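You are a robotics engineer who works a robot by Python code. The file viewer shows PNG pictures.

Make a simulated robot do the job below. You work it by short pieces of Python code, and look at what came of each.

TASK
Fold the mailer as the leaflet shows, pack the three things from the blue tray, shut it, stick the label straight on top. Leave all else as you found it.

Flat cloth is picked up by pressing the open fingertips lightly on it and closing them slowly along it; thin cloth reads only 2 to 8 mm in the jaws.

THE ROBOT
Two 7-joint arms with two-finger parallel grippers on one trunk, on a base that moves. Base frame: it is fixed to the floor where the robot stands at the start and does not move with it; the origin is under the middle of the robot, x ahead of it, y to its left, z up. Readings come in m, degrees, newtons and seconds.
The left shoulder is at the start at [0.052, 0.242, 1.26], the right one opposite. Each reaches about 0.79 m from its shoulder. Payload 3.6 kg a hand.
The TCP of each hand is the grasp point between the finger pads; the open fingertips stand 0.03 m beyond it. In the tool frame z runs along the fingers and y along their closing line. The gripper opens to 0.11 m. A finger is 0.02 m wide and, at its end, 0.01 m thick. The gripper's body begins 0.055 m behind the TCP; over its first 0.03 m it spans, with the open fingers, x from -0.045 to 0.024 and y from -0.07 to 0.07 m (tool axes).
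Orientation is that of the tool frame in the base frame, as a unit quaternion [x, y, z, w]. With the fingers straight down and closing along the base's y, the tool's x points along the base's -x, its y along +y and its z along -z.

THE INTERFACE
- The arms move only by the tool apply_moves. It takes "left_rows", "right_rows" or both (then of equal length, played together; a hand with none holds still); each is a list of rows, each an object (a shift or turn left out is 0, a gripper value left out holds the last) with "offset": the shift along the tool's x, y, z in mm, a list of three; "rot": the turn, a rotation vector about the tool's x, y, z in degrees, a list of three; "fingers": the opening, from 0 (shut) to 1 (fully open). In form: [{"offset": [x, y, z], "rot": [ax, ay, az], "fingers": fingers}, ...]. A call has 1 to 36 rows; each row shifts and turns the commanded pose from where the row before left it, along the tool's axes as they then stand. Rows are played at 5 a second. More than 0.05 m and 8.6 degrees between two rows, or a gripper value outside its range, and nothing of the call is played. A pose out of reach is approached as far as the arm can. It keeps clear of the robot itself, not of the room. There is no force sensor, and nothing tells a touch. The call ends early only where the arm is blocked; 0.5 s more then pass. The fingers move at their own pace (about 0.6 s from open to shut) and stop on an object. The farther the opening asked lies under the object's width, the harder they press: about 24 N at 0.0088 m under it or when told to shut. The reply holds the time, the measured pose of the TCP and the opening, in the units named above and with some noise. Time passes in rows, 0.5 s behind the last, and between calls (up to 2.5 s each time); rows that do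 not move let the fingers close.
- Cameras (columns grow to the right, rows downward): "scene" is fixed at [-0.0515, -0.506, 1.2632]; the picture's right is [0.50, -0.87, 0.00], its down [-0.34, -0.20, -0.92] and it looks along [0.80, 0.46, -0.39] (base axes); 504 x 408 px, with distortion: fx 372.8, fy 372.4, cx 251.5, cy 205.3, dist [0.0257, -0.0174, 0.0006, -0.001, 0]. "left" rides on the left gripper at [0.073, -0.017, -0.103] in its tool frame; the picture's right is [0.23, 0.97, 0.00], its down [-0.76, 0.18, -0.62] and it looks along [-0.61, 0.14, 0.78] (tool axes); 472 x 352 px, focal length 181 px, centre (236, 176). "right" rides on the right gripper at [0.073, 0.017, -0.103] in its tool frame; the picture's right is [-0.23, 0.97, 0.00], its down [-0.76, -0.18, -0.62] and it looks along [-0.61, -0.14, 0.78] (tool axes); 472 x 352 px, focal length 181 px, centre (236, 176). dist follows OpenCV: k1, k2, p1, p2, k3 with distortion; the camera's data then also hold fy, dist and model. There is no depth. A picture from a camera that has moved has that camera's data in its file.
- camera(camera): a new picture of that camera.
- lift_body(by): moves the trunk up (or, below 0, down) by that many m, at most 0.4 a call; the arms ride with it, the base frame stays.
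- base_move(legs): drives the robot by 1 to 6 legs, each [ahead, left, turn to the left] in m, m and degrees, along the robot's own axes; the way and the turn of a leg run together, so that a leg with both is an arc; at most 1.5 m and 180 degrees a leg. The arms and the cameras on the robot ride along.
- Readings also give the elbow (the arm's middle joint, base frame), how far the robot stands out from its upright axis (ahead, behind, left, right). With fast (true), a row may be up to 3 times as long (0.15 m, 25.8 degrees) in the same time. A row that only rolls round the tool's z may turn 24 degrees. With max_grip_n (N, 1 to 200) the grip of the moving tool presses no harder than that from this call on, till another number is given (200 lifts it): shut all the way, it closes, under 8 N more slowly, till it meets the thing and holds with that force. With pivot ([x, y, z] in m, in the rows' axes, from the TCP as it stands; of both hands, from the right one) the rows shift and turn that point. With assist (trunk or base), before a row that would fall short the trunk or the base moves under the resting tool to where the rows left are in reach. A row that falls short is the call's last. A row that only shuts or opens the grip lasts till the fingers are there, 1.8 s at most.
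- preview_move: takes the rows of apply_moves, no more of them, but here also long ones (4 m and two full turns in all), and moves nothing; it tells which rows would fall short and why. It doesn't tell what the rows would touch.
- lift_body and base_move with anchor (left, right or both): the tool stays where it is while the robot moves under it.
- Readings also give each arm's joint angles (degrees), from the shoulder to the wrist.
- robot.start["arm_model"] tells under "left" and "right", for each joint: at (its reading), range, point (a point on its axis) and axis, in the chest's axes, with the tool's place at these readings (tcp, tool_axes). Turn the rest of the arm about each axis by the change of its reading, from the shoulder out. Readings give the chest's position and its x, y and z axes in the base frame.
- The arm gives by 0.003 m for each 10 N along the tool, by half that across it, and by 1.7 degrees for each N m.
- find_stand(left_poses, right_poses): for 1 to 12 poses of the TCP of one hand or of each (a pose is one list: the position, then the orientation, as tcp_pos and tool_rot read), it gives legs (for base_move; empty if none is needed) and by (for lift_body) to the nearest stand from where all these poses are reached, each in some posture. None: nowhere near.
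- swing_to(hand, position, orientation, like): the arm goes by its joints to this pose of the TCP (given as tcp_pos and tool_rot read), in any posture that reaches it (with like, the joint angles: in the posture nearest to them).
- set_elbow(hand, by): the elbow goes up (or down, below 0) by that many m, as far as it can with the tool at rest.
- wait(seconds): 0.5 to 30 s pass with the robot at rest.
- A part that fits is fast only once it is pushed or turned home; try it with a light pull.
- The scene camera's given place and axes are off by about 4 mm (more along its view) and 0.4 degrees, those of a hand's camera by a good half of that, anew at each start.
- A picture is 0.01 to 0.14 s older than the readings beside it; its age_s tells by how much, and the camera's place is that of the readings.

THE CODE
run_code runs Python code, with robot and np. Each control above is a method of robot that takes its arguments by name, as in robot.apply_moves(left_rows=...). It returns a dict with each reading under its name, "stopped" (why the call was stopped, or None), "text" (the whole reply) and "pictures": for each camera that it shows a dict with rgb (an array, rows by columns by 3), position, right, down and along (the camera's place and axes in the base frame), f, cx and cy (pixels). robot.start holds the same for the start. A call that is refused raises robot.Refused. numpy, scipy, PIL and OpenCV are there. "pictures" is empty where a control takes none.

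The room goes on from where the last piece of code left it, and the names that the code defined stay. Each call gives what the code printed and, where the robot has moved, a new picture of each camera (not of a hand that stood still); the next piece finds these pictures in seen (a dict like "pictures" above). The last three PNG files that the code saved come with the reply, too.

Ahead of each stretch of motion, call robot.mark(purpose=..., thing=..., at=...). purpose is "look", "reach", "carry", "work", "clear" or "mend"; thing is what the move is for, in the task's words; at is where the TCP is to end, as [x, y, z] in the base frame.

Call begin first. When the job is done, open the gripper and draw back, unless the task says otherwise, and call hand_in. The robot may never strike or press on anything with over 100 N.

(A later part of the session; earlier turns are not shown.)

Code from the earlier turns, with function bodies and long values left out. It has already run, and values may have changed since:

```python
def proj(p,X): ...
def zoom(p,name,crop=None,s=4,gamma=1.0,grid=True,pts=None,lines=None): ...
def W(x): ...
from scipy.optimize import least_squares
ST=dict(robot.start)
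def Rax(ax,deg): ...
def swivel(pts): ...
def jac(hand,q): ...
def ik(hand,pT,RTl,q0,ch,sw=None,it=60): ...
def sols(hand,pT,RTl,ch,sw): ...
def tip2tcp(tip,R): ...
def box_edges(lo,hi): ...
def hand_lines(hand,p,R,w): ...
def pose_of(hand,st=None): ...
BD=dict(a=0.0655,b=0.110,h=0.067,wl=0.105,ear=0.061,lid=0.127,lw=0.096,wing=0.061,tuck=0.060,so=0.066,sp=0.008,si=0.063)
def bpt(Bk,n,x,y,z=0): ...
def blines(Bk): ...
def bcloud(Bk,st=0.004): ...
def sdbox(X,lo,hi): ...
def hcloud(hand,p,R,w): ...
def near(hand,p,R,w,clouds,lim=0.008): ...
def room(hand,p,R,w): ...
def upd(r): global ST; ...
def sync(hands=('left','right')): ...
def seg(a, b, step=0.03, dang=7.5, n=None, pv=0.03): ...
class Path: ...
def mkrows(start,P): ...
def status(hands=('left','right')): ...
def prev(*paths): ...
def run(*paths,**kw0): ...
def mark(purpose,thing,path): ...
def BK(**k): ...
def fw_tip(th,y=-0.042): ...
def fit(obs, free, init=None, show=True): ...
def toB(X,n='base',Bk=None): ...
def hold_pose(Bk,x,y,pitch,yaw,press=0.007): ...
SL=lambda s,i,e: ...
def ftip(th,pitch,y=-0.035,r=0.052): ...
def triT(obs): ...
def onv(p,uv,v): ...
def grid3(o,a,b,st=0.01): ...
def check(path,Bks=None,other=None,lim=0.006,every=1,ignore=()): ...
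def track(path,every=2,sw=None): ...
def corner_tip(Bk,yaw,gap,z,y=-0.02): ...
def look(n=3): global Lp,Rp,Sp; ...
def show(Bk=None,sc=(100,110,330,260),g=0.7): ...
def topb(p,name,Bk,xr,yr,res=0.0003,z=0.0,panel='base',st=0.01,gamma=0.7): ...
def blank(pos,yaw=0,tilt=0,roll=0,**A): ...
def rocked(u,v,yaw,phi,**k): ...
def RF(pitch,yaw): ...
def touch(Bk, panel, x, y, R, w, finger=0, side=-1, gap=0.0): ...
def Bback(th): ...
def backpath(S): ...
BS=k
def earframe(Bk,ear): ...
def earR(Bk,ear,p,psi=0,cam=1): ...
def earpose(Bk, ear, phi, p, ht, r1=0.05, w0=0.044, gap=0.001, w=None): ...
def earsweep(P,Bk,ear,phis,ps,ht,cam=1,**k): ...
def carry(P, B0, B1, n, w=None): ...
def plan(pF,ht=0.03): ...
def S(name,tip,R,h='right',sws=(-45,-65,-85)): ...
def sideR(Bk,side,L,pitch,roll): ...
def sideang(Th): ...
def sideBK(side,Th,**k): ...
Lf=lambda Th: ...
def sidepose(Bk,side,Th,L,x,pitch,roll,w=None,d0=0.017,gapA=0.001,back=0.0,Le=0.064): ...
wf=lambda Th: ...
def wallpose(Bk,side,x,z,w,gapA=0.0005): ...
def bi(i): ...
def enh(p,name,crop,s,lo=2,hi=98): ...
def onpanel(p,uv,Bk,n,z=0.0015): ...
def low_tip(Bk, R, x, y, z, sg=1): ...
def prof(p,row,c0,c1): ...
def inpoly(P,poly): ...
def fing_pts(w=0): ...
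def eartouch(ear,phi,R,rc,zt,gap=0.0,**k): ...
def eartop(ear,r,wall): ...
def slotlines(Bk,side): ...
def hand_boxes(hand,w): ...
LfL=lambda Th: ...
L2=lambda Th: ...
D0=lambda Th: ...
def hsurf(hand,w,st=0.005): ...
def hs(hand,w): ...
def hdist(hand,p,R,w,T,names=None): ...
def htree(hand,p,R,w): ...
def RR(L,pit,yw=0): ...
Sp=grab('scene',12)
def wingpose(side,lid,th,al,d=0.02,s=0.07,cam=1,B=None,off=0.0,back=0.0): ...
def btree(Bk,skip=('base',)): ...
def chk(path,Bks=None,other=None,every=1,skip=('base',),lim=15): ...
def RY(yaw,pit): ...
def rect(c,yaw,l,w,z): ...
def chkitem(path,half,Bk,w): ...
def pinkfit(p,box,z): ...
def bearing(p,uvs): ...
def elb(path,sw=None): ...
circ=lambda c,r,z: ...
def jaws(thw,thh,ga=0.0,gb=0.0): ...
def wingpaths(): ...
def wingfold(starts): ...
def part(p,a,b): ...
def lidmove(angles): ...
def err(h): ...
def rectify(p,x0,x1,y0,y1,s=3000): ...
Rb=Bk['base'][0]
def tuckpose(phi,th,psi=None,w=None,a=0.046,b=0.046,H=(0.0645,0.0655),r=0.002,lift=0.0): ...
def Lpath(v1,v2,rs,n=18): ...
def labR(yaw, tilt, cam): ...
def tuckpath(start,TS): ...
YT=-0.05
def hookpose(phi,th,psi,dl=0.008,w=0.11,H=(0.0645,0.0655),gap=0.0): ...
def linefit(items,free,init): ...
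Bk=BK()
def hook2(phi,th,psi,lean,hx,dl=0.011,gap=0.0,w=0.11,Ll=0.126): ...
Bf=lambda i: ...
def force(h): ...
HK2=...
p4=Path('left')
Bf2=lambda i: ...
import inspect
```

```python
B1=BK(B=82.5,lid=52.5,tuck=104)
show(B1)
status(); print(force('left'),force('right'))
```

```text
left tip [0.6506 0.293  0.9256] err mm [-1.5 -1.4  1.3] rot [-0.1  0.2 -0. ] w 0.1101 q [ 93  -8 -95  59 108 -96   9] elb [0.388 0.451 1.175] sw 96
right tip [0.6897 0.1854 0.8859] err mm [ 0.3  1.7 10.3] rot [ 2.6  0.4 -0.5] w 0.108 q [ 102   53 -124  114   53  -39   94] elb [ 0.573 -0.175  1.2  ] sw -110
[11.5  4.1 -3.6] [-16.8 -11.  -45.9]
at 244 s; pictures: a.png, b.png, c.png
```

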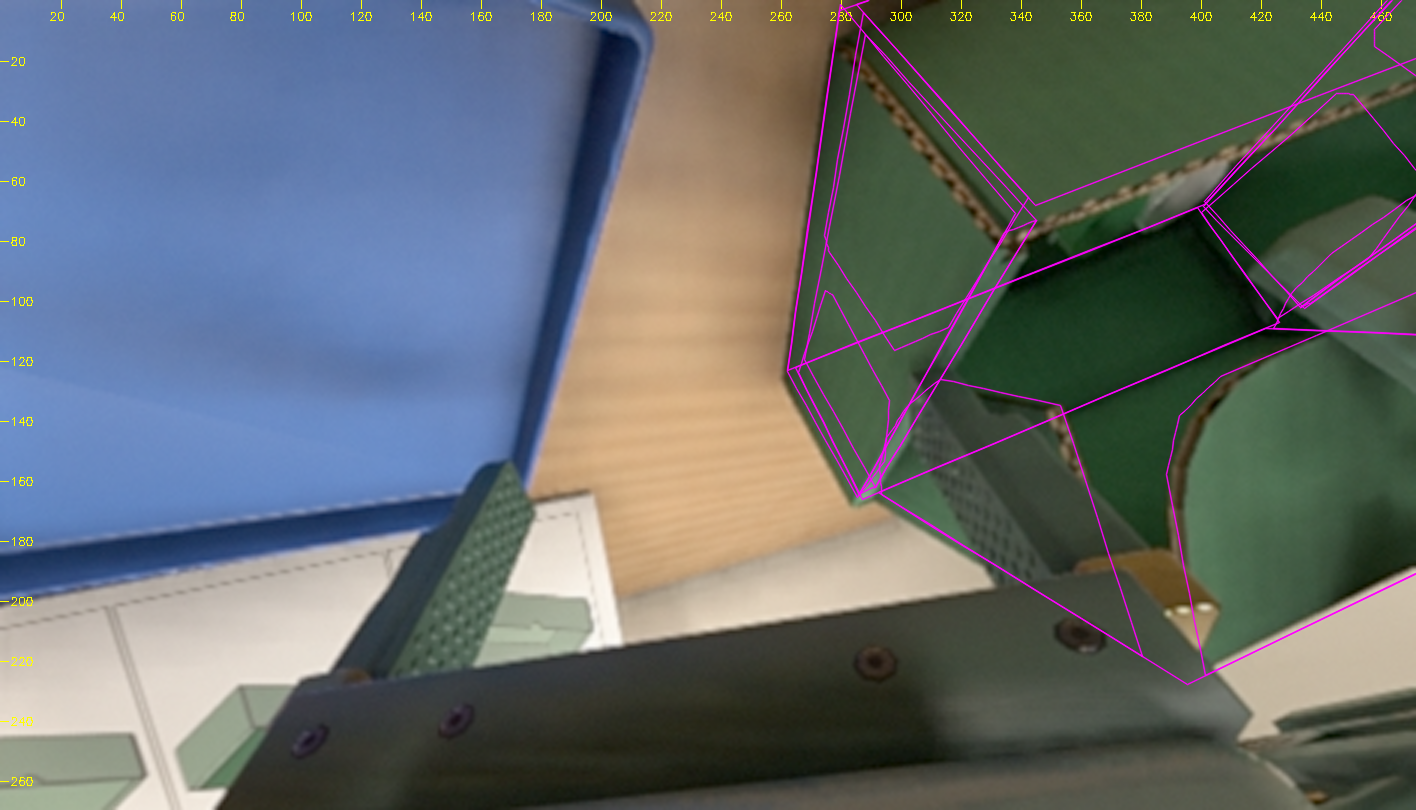

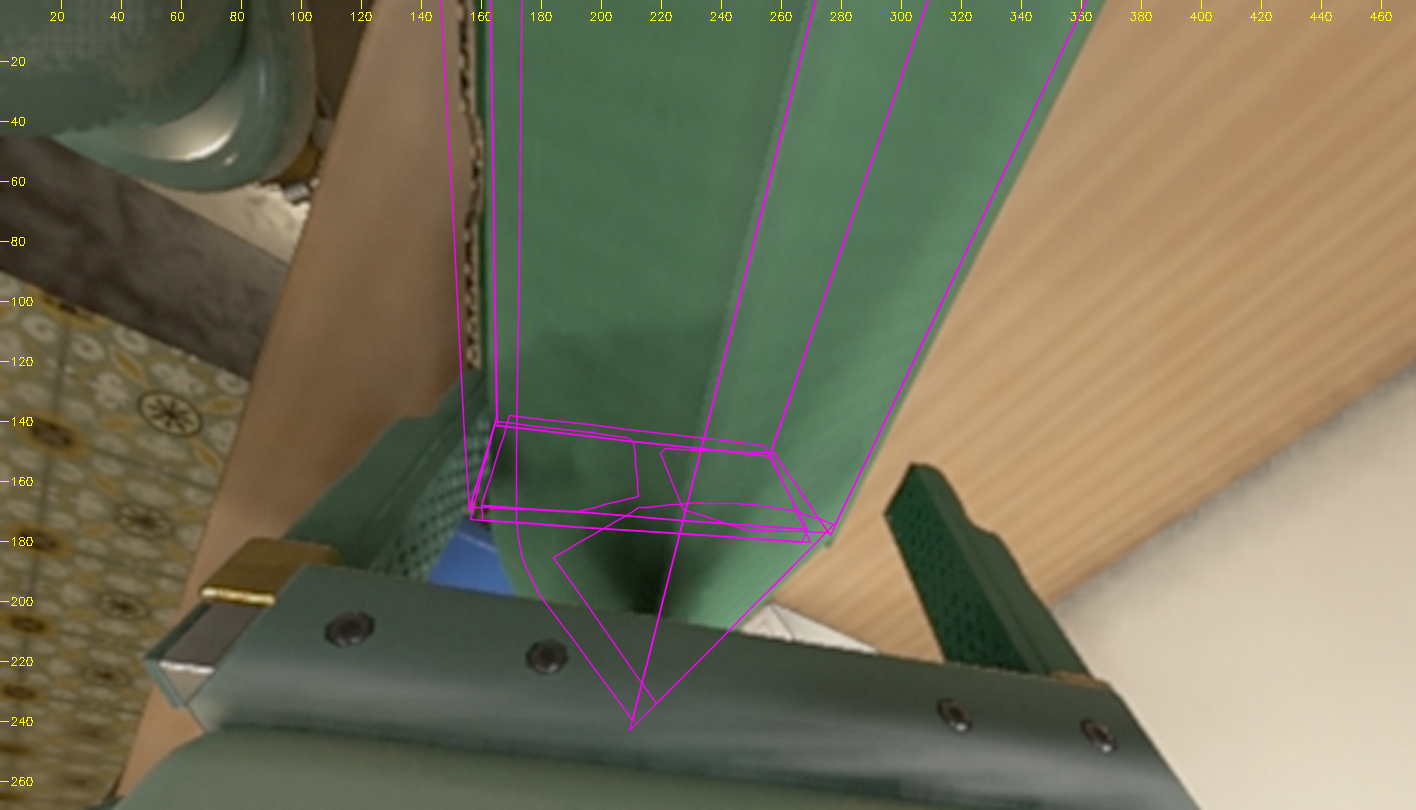

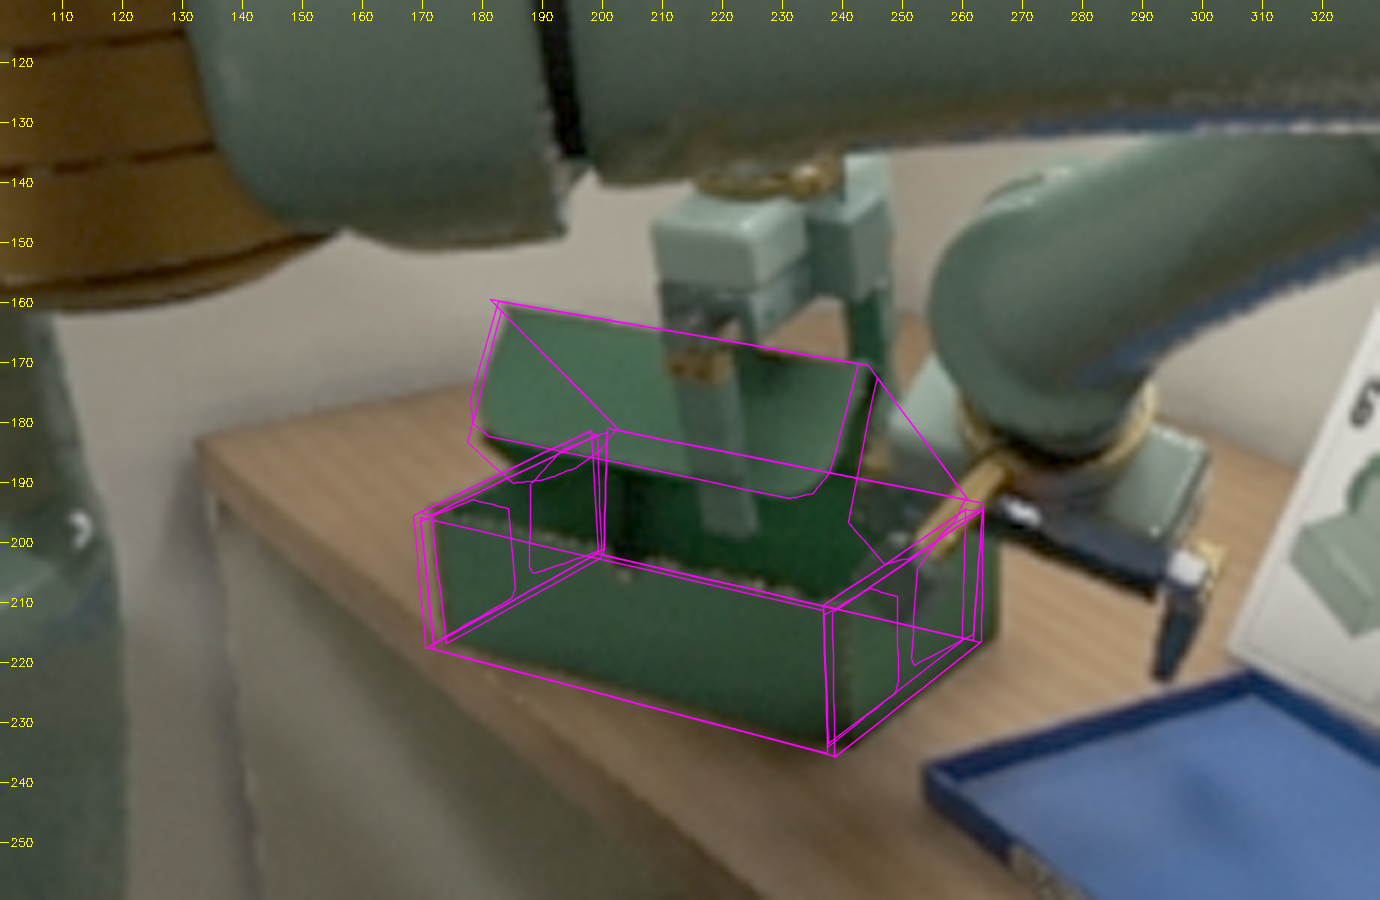

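```python
zoom(Rp,'a.png',(250,0,472,240),5,0.7);zoom(Lp,'b.png',(120,0,380,220),5,0.7);zoom(Sp,'c.png',(160,145,280,245),11,0.6)
```

```text
at 244 s; pictures: a.png, b.png, c.png
```

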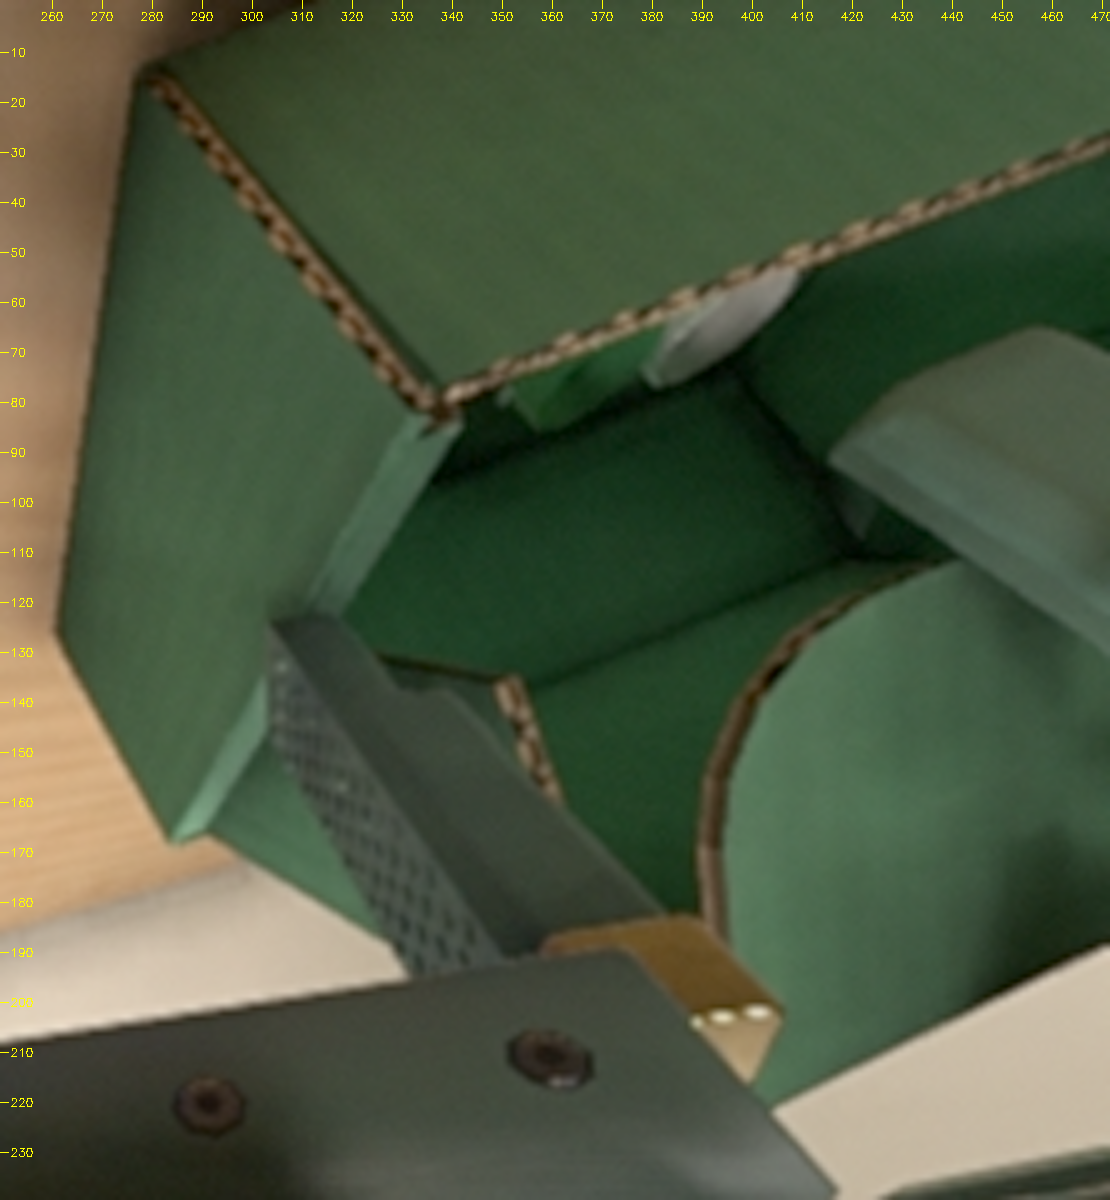

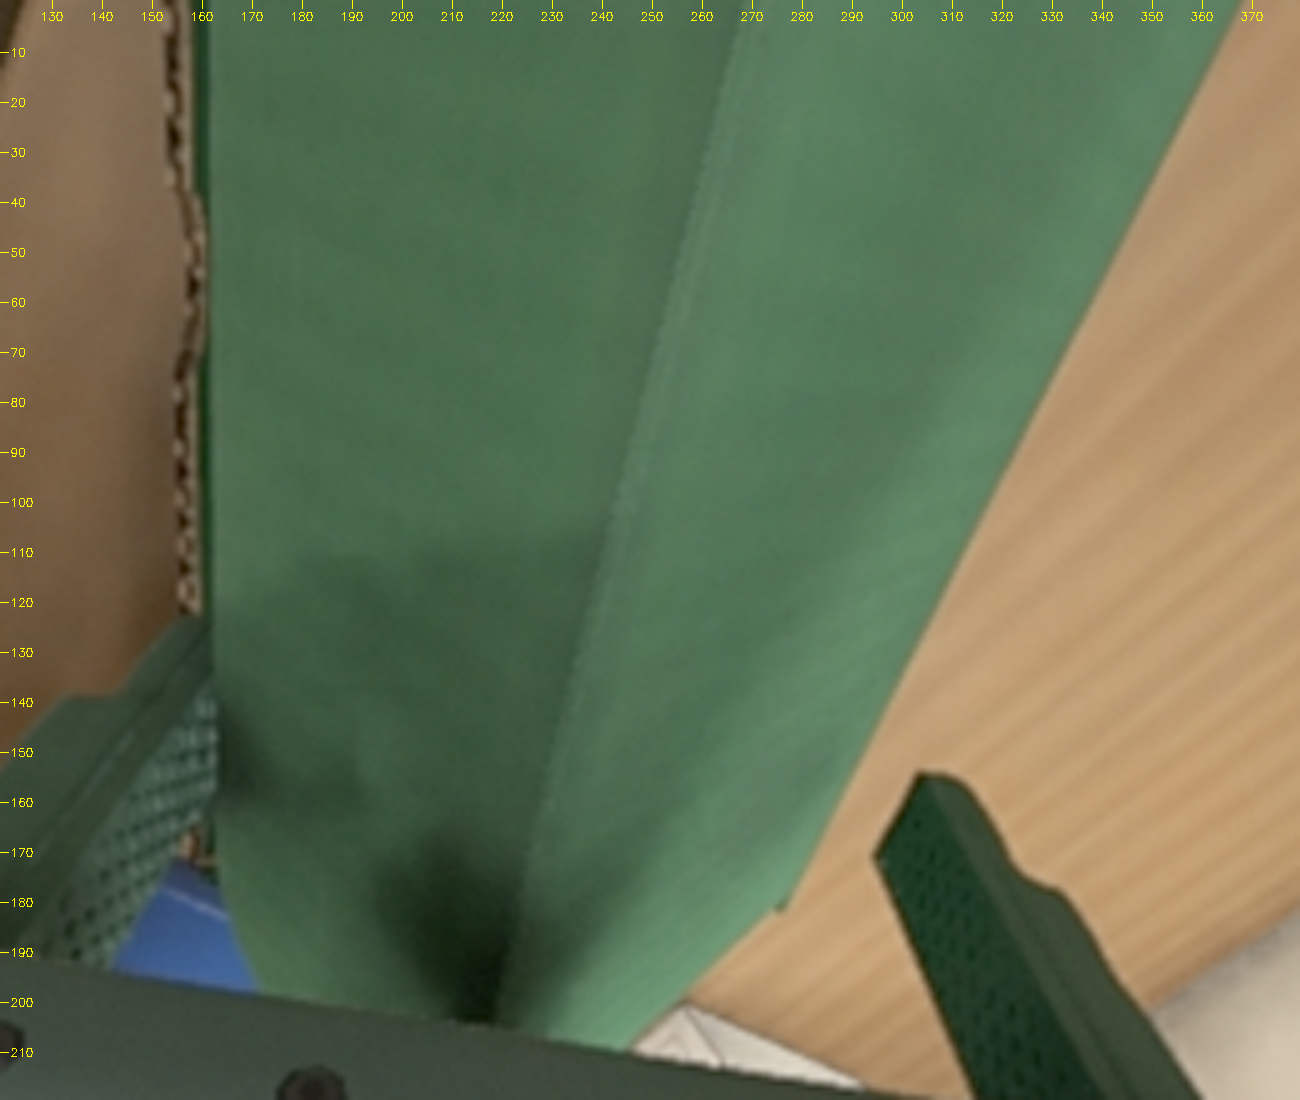

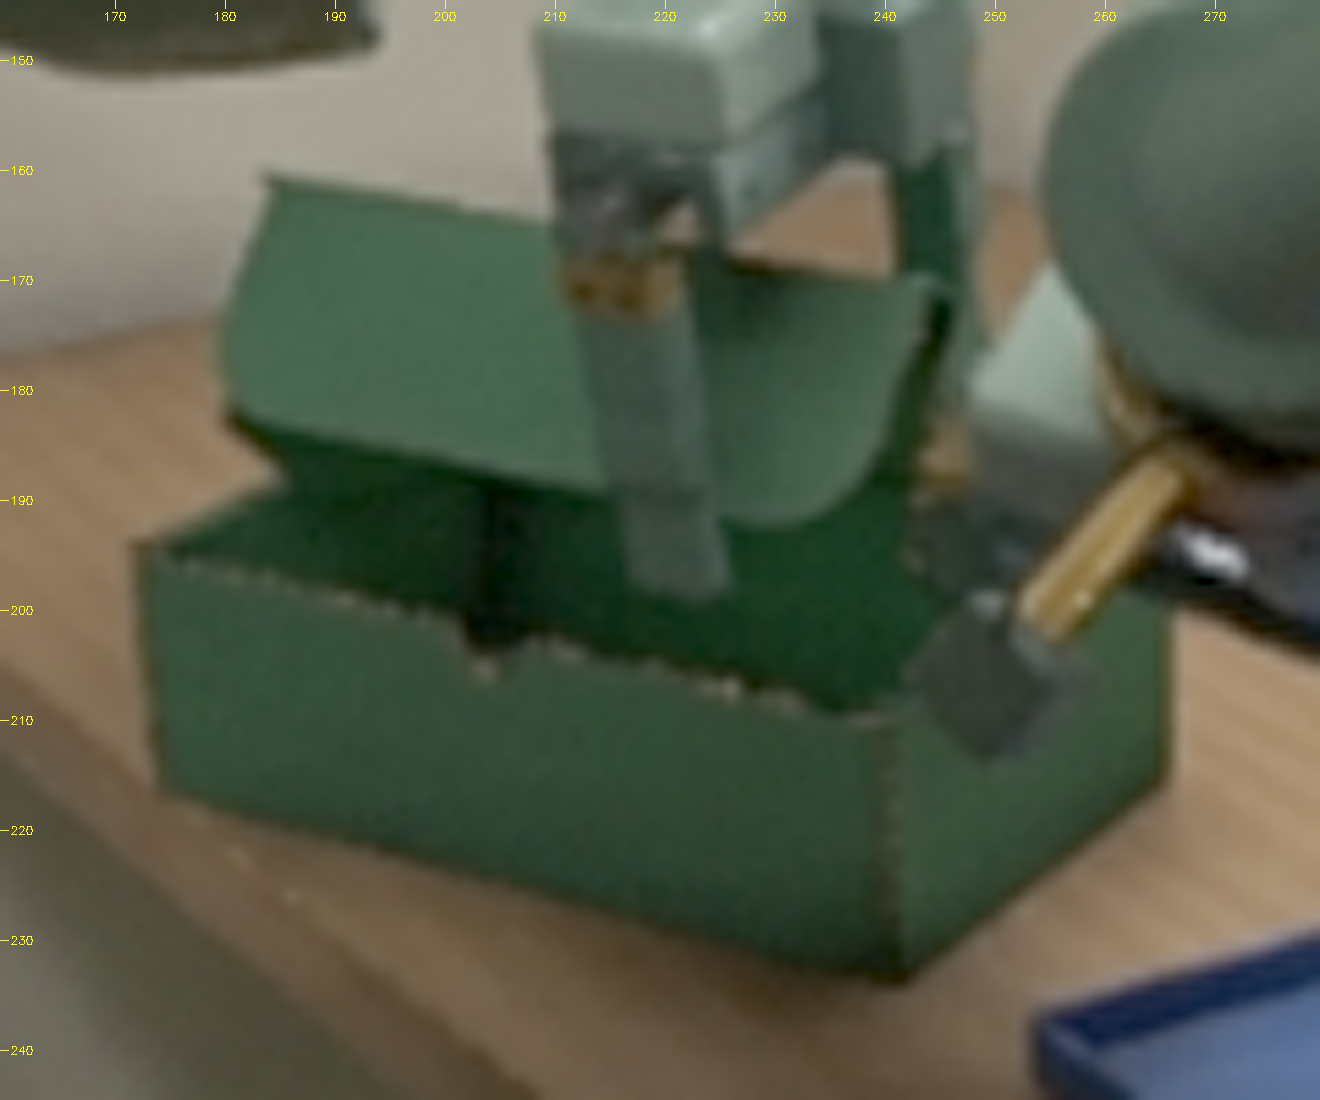

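```python
print([ (n,toB(bpt(Bk,n,0.05,0.05)).round(3)) for n in ['F','B','SR','SL','lid','tuck']])
def gfit(pts,lines,free,init={},show=True):
    base={**BS,**init};base['pos']=list(base['pos'])
    def mk(x):
        k=dict(base);p=np.array(base['pos'])
        for n,v in zip(free,x):
            if n in('dx','dy','dz'): p=p+Rb[:,'xyz'.index(n[1])]*v/1000
            else: k[n]=v
        k['pos']=p.tolist();return k
    def f(x):
        B=blank(**mk(x));r=[]
        for o in pts: r+=list(proj(o[0],W(bpt(B,*o[2:])))[0]-o[1])
        for p,uvs,pan,a,b in lines:
            A,Bb=proj(p,np.array([W(bpt(B,pan,*a)),W(bpt(B,pan,*b))]));d=(Bb-A)/np.linalg.norm(Bb-A)
            r+=[d[0]*(uv[1]-A[1])-d[1]*(uv[0]-A[0]) for uv in uvs]
        return np.array(r)
    s=least_squares(f,[base.get(n,0.) for n in free],loss='soft_l1',f_scale=1.5)
    if show: print(dict(zip(free,s.x.round(1).tolist())),s.fun.round(1))
    return mk(s.x)
for n in ['F','B','SR','lid','tuck']: print(n,(Rb.T@Bk[n][0]).round(2))
```

```text
[('F', array([-0.065, -0.05 ,  0.05 ])), ('B', array([0.065, 0.05 , 0.05 ])), ('SR', array([ 0.05 , -0.109,  0.05 ])), ('SL', array([-0.05 ,  0.109,  0.05 ])), ('lid', array([0.026, 0.05 , 0.098])), ('tuck', array([-0.072,  0.05 ,  0.173]))]
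F [[-0.02 -0.    1.  ]
 [-0.   -1.   -0.  ]
 [ 1.    0.    0.02]]
B [[ 0.  0. -1.]
 [ 0.  1. -0.]
 [ 1.  0.  0.]]
SR [[-0.  1.  0.]
 [-0.  0.  1.]
 [ 1.  0.  0.]]
lid [[-0.77  0.   -0.64]
 [-0.    1.    0.  ]
 [ 0.64  0.   -0.77]]
tuck [[-0.83  0.   -0.56]
 [ 0.    1.    0.  ]
 [ 0.56  0.   -0.83]]
at 244 s; pictures: none, as the robot has not moved
```

```python
PR_=[(Rp,(277.5,14),'SR',0,-0.0655,-0.0015),(Rp,(261,126),'SR',0,0.0655,-0.0015),(Rp,(284,168),'SR',0.0665,0.0655,-0.0015),(Rp,(333,82),'SR',0.0665,-0.0645,-0.0015)]
PS_=[(Sp,(174,217),'base',-0.066,0.1105,-0.001),(Sp,(241.5,234),'base',-0.066,-0.1105,-0.001),(Sp,(266,215.5),'base',0.066,-0.1105,-0.001),(Sp,(171.5,194),'base',-0.066,0.1105,0.066),(Sp,(240.5,209.5),'base',-0.066,-0.1105,0.066),(Sp,(183.5,160.5),'lid',0.126,0.0975,-0.0015),(Sp,(245,170),'lid',0.126,-0.0975,-0.0015)]
LR_=[(Rp,[(341,78),(400,55),(470,29)],'F',(0.0655,-0.1,0),(0.0655,0.1,0)),(Rp,[(403,222),(470,188)],'tuck',(0,-0.09,-0.0015),(0,0.0,-0.0015))]
LL_=[(Lp,[(155,10),(155.5,30),(156.5,90),(157.5,120)],'F',(0.0655,-0.1,0),(0.0655,0.1,0)),(Lp,[(268,0),(243,100),(221,200)],'tuck',(0,-0.09,-0.0015),(0,0.0,-0.0015)),(Lp,[(161.5,10),(162,100),(163,160)],'tuck',(0.06,-0.07,-0.0015),(0.06,0.0,-0.0015)),(Lp,[(367,0),(277,180)],'B',(0.0655,-0.1,-0.0015),(0.0655,0.0,-0.0015))]
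i0=dict(B=84,lid=52,tuck=104)
k1=gfit(PS_,[],['dx','dy','yaw','lid'],i0)
k1=gfit(PR_,LR_,['dx','dy','yaw','lid','F'],i0)
k1=gfit([],LL_,['dx','yaw','lid','B','tuck'],i0)
k1=gfit(PR_+PS_,LR_+LL_,['dx','dy','yaw','lid','B','tuck','F'],i0)
show(blank(**k1))
```

```text
{'dx': 12.9, 'dy': -0.3, 'yaw': 25.0, 'lid': 53.8} [-0.8 -1.  -0.2  0.3 -0.  -0.2 -0.3 -0.5  0.5  0.4 -0.1 -0.7  0.7  0.9]
{'dx': 7.3, 'dy': 1.1, 'yaw': 25.1, 'lid': 52.2, 'F': 89.6} [ 0.7 -1.3 -0.2  0.5  0.1  0.2 -0.3  1.3 -0.   0.4 -0.4  0.6 -0.7]
{'dx': 4.2, 'yaw': 25.2, 'lid': 51.7, 'B': 84.4, 'tuck': 97.7} [-0.4 -0.3  0.5  0.5 -0.5 -0.3  2.9  0.4 -0.4 -0.2  0.2 -0.4]
{'dx': 6.4, 'dy': 0.9, 'yaw': 25.6, 'lid': 51.1, 'B': 85.5, 'tuck': 96.8, 'F': 87.6} [-0.3 -1.1  0.   0.4  0.3  0.1 -1.3  1.6 -2.7 -0.1 -1.5  1.1 -1.5  0.4 -2.3  0.3 -0.8  1.1 -2.1 -0.9 -0.8  0.6 -2.7 -2.5 -3.5  0.3 -1.2  0.4  0.6  1.6  1.6 -0.2 -0.4  2.2  0.9 -0.5 -0.7 -0.6 -1.6]
at 244 s; pictures: a.png, b.png, c.png
```

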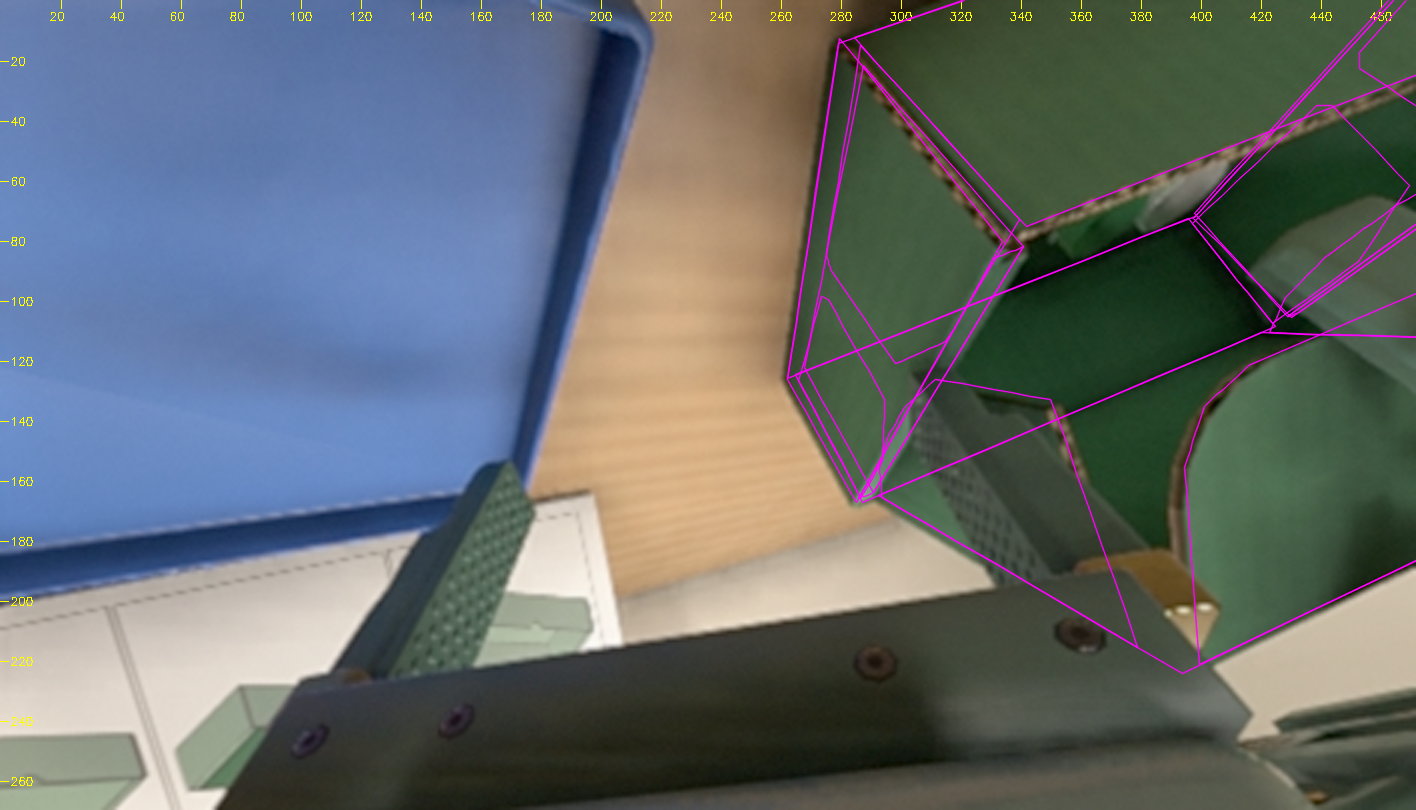

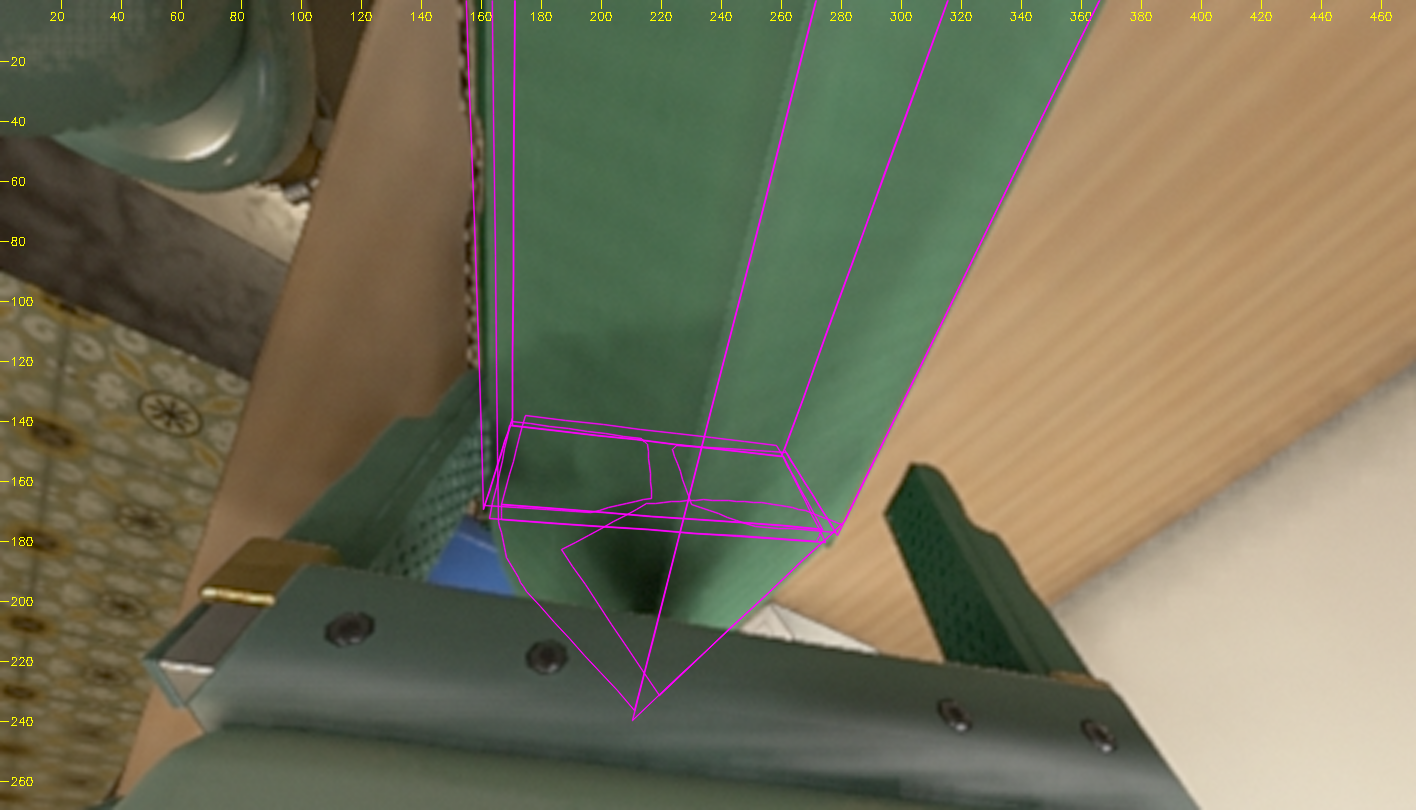

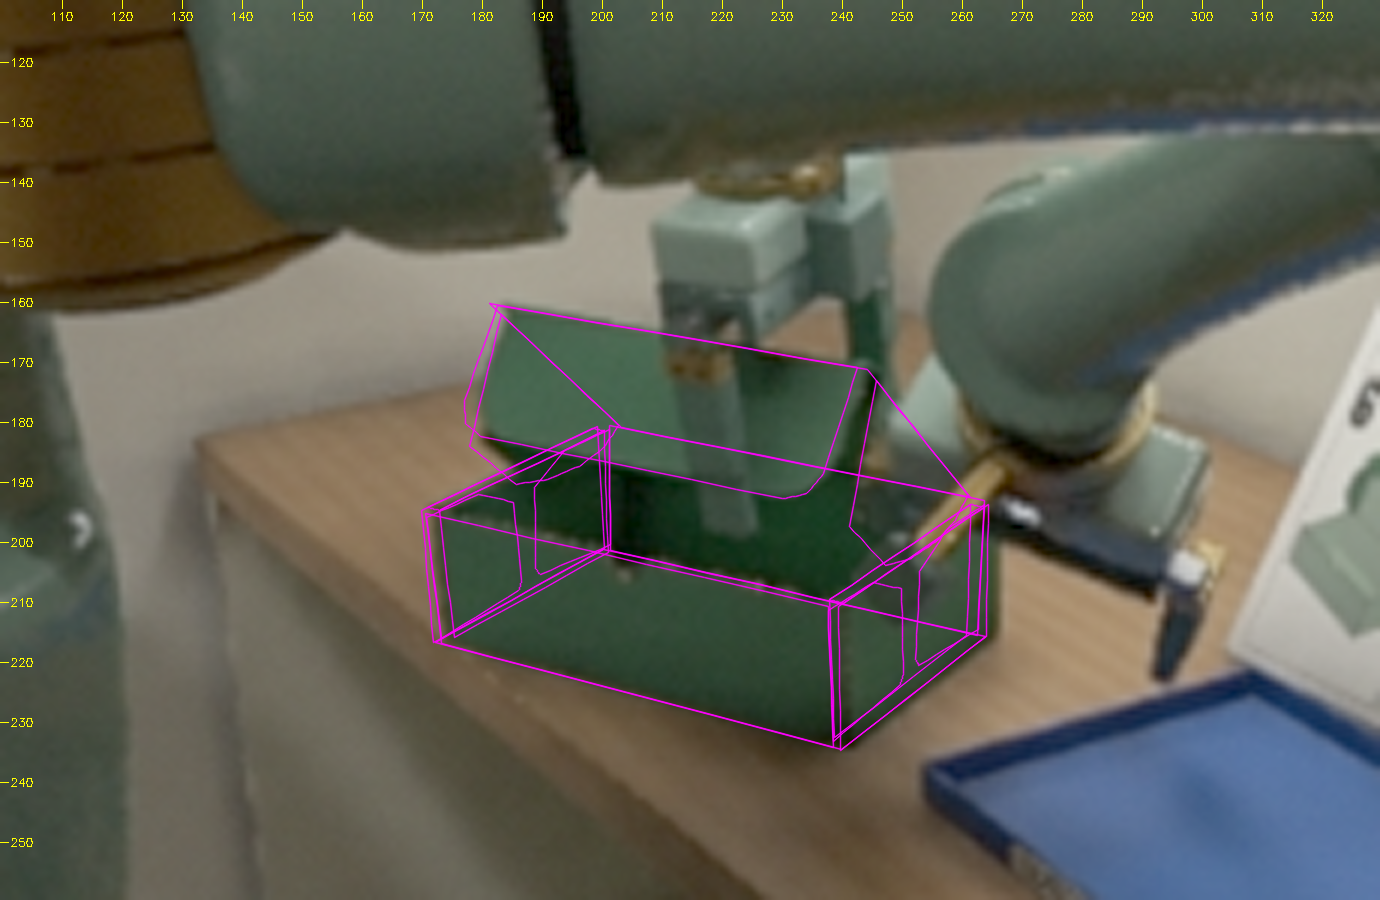

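```python
BS['pos']=(np.array(BS['pos'])+Rb@[0.0047,0.0005,0]).tolist();BS['yaw']=25.3;BS.update(B=85,lid=51,tuck=98)
Bk=BK();Rb=Bk['base'][0]
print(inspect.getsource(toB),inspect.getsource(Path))
for h in ('left','right'):
    p,R=pose_of(h);t=p+0.03*R[:,2];w=ST[h+'_width']
    print(h,toB(t).round(4),toB(t+R[:,1]*w/2).round(4),toB(t-R[:,1]*w/2).round(4),(Rb.T@R).round(2))
print(Bk['lid'][2])
```

```text
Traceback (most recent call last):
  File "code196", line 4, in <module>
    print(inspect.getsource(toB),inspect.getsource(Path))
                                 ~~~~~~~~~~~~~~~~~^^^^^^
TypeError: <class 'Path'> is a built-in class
at 244 s; pictures: none, as the robot has not moved
```

```python
for h in ('left','right'):
    p,R=pose_of(h);t=p+0.03*R[:,2];w=ST[h+'_width']
    print(h,toB(t).round(4),toB(t+R[:,1]*w/2).round(4),toB(t-R[:,1]*w/2).round(4),(Rb.T@R).round(2))
print(Bk['lid'][2],BS)
```

```text
left [-0.0012 -0.0511  0.0946] [ 0.053  -0.0509  0.104 ] [-0.0555 -0.0514  0.0853] [[-0.    0.99  0.17]
 [ 1.    0.    0.  ]
 [ 0.    0.17 -0.99]]
right [-0.0118 -0.1651  0.0549] [-0.0199 -0.1137  0.0695] [-0.0037 -0.2164  0.0403] [[-0.83 -0.15  0.54]
 [ 0.03  0.95  0.31]
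 [-0.56  0.27 -0.79]]
[[ 0.     -0.0975]
 [ 0.126  -0.0975]
 [ 0.126   0.0975]
 [ 0.      0.0975]] {'pos': [0.6298225699997031, 0.33968171928257185, 0.831], 'yaw': 25.3, 'F': 89, 'FR': 90, 'FL': 90, 'B': 85, 'WR': 88, 'lid': 51, 'BL': 90, 'BR': 90, 'SR': 90, 'PR': 90, 'IR': 90, 'SL': 90, 'PL': 90, 'IL': 90, 'WL': 88, 'tuck': 98}
at 244 s; pictures: none, as the robot has not moved
```

```python
p,R=pose_of('left')
for y in (0.055,0.065,-0.055,-0.065):
    print(y,[proj(Lp,W(p+R@[x,y,z]))[0].round(1).tolist() for x,z in [(0.01,0.03),(-0.01,0.03),(0.01,0.01),(-0.01,0.01)]])
zoom(Lp,'a.png',(120,105,200,200),12,0.6);zoom(Lp,'b.png',(280,135,360,230),12,0.6)
```

```text
0.055 [[302.4, 149.6], [292.5, 168.2], [309.9, 163.0], [298.4, 182.5]]
0.065 [[313.2, 151.9], [302.6, 170.2], [321.9, 165.5], [309.5, 184.6]]
-0.055 [[168.7, 120.9], [168.7, 143.8], [160.0, 132.4], [160.8, 156.9]]
-0.065 [[155.1, 118.0], [156.2, 141.3], [144.5, 129.2], [146.7, 154.3]]
at 244 s; pictures: a.png, b.png
```

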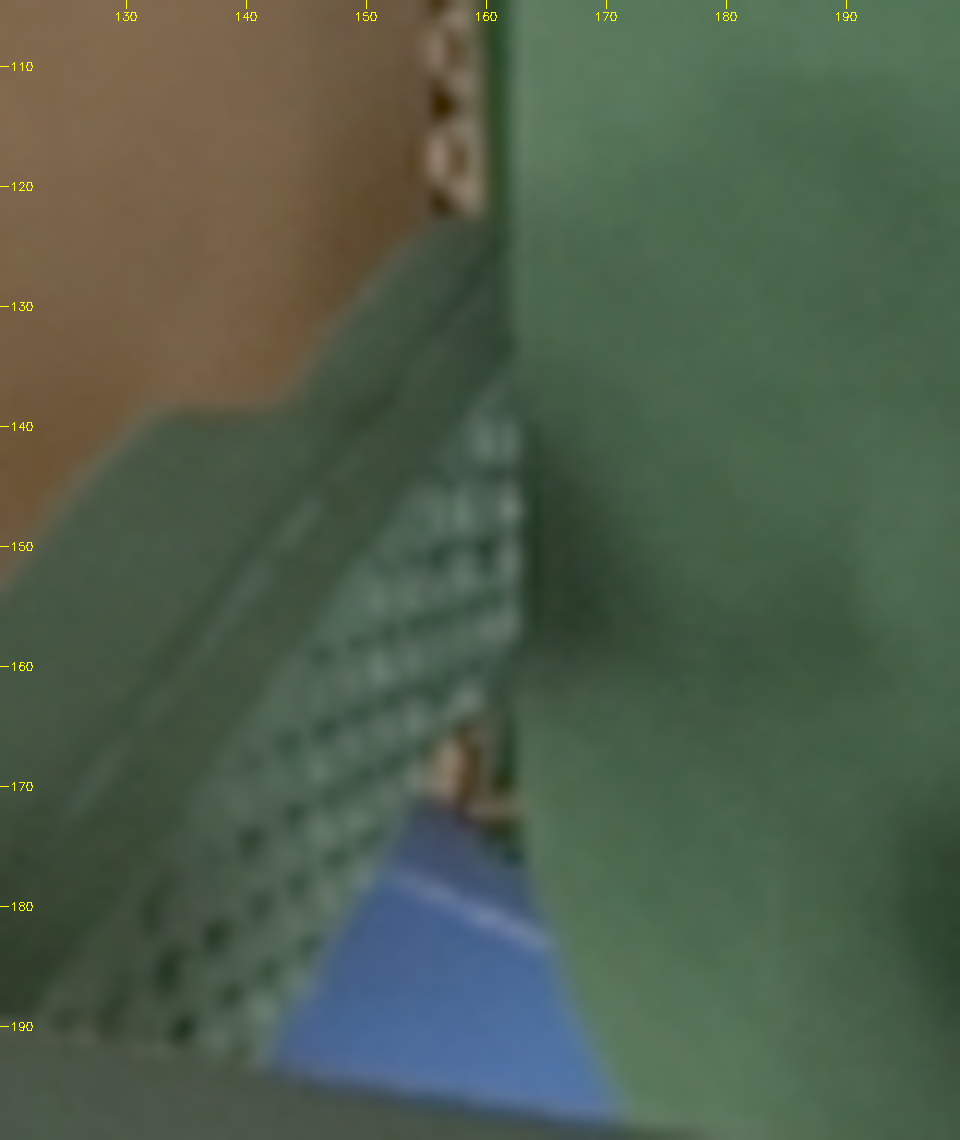

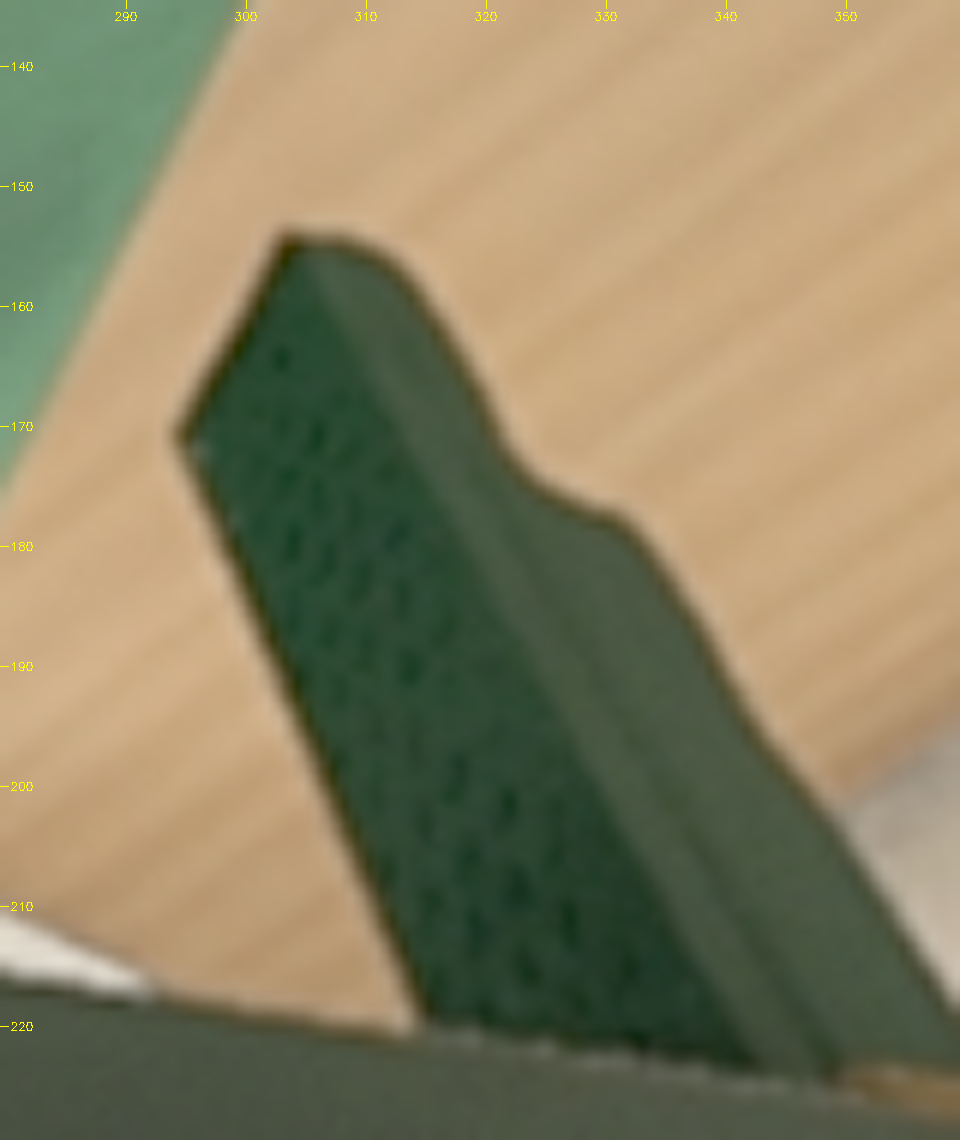

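```python
def geo(phi,th,hx=0.0057,Ll=0.126):
    f,t=np.radians(phi),np.radians(phi+th);H=np.array([0.0645+hx,0.0654])
    es=np.array([-np.sin(f),np.cos(f)]);no=np.array([np.cos(f),np.sin(f)]);et=np.array([-np.sin(t),np.cos(t)]);nt=np.array([np.cos(t),np.sin(t)])
    return H,H+Ll*es,es,no,et,nt
def fpose(F,psi,w,y=None):
    # front finger's pad-side tip edge at F (box x,z)
    ps=np.radians(psi);h=np.array([np.cos(ps),np.sin(ps)]);j=np.array([np.sin(ps),-np.cos(ps)]);c=np.array(F)+w/2*j
    z=-np.array([h[0],0,h[1]]);x=np.array([0,1.0,0])
    return bpt(Bk,'base',c[0],YT if y is None else y,c[1]),Rb@np.stack([x,np.cross(z,x),z],1),w
def hv(psi): return np.array([np.cos(np.radians(psi)),np.sin(np.radians(psi))])
print(toB(Path('left').tip))
pl=Path('left')
for th,ps,hx,dl,gap in [(88,98,0.005,0.017,0),(78,95,0.004,0.017,0),(68,92,0.003,0.017,0),(58,89,0.002,0.017,0.0005),(49,86,0.001,0.016,0.003),(45,83,0.001,0.004,0.007)]:
    H,C,es,no,et,nt=geo(46.5,th,hx);E=C+0.062*et+0.0015*nt;F=E-dl*hv(ps)-gap*hv(ps-90)
    print(th,(E*1000).round(1),(F*1000).round(1));pl.to(*fpose(F,ps,0.11),n=1)
pl.to(*fpose((-0.089,0.163),80,0.11),n=1)
Bt=BK(B=89,lid=47,tuck=50)
chk(pl,None,Path('right'));prev(pl)
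```

```text
[ 0.0007 -0.0505  0.0933]
88 [-67.2 109.7] [-64.8  92.9]
78 [-74.8 118.3] [-73.4 101.3]
68 [-80.9 127.8] [-80.3 110.8]
58 [-85.3 138.1] [-86.1 121.1]
49 [-87.8 147.7] [-91.9 131.9]
45 [-87.9 152. ] [-95.4 148.9]
left 7 every row is in reach
at 244 s; pictures: scene
```

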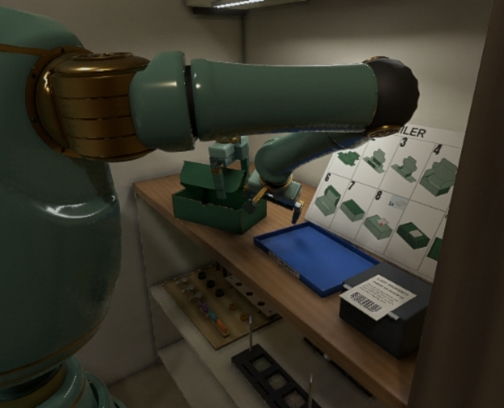

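```python
mark('reach','mailer tuck flap',pl);run(pl);look(1)
Bt=BK(B=89,lid=47,tuck=50);show(Bt)
```

```text
left tip [0.6198 0.2807 0.9845] err mm [0.1 1.1 0.1] rot [-0.1 -0.3 -0. ] w 0.11 q [  97  -13  -89   44  137 -118    7] elb [0.395 0.425 1.201] sw 93
at 246 s; pictures: scene, left, a.png, b.png, c.png
```

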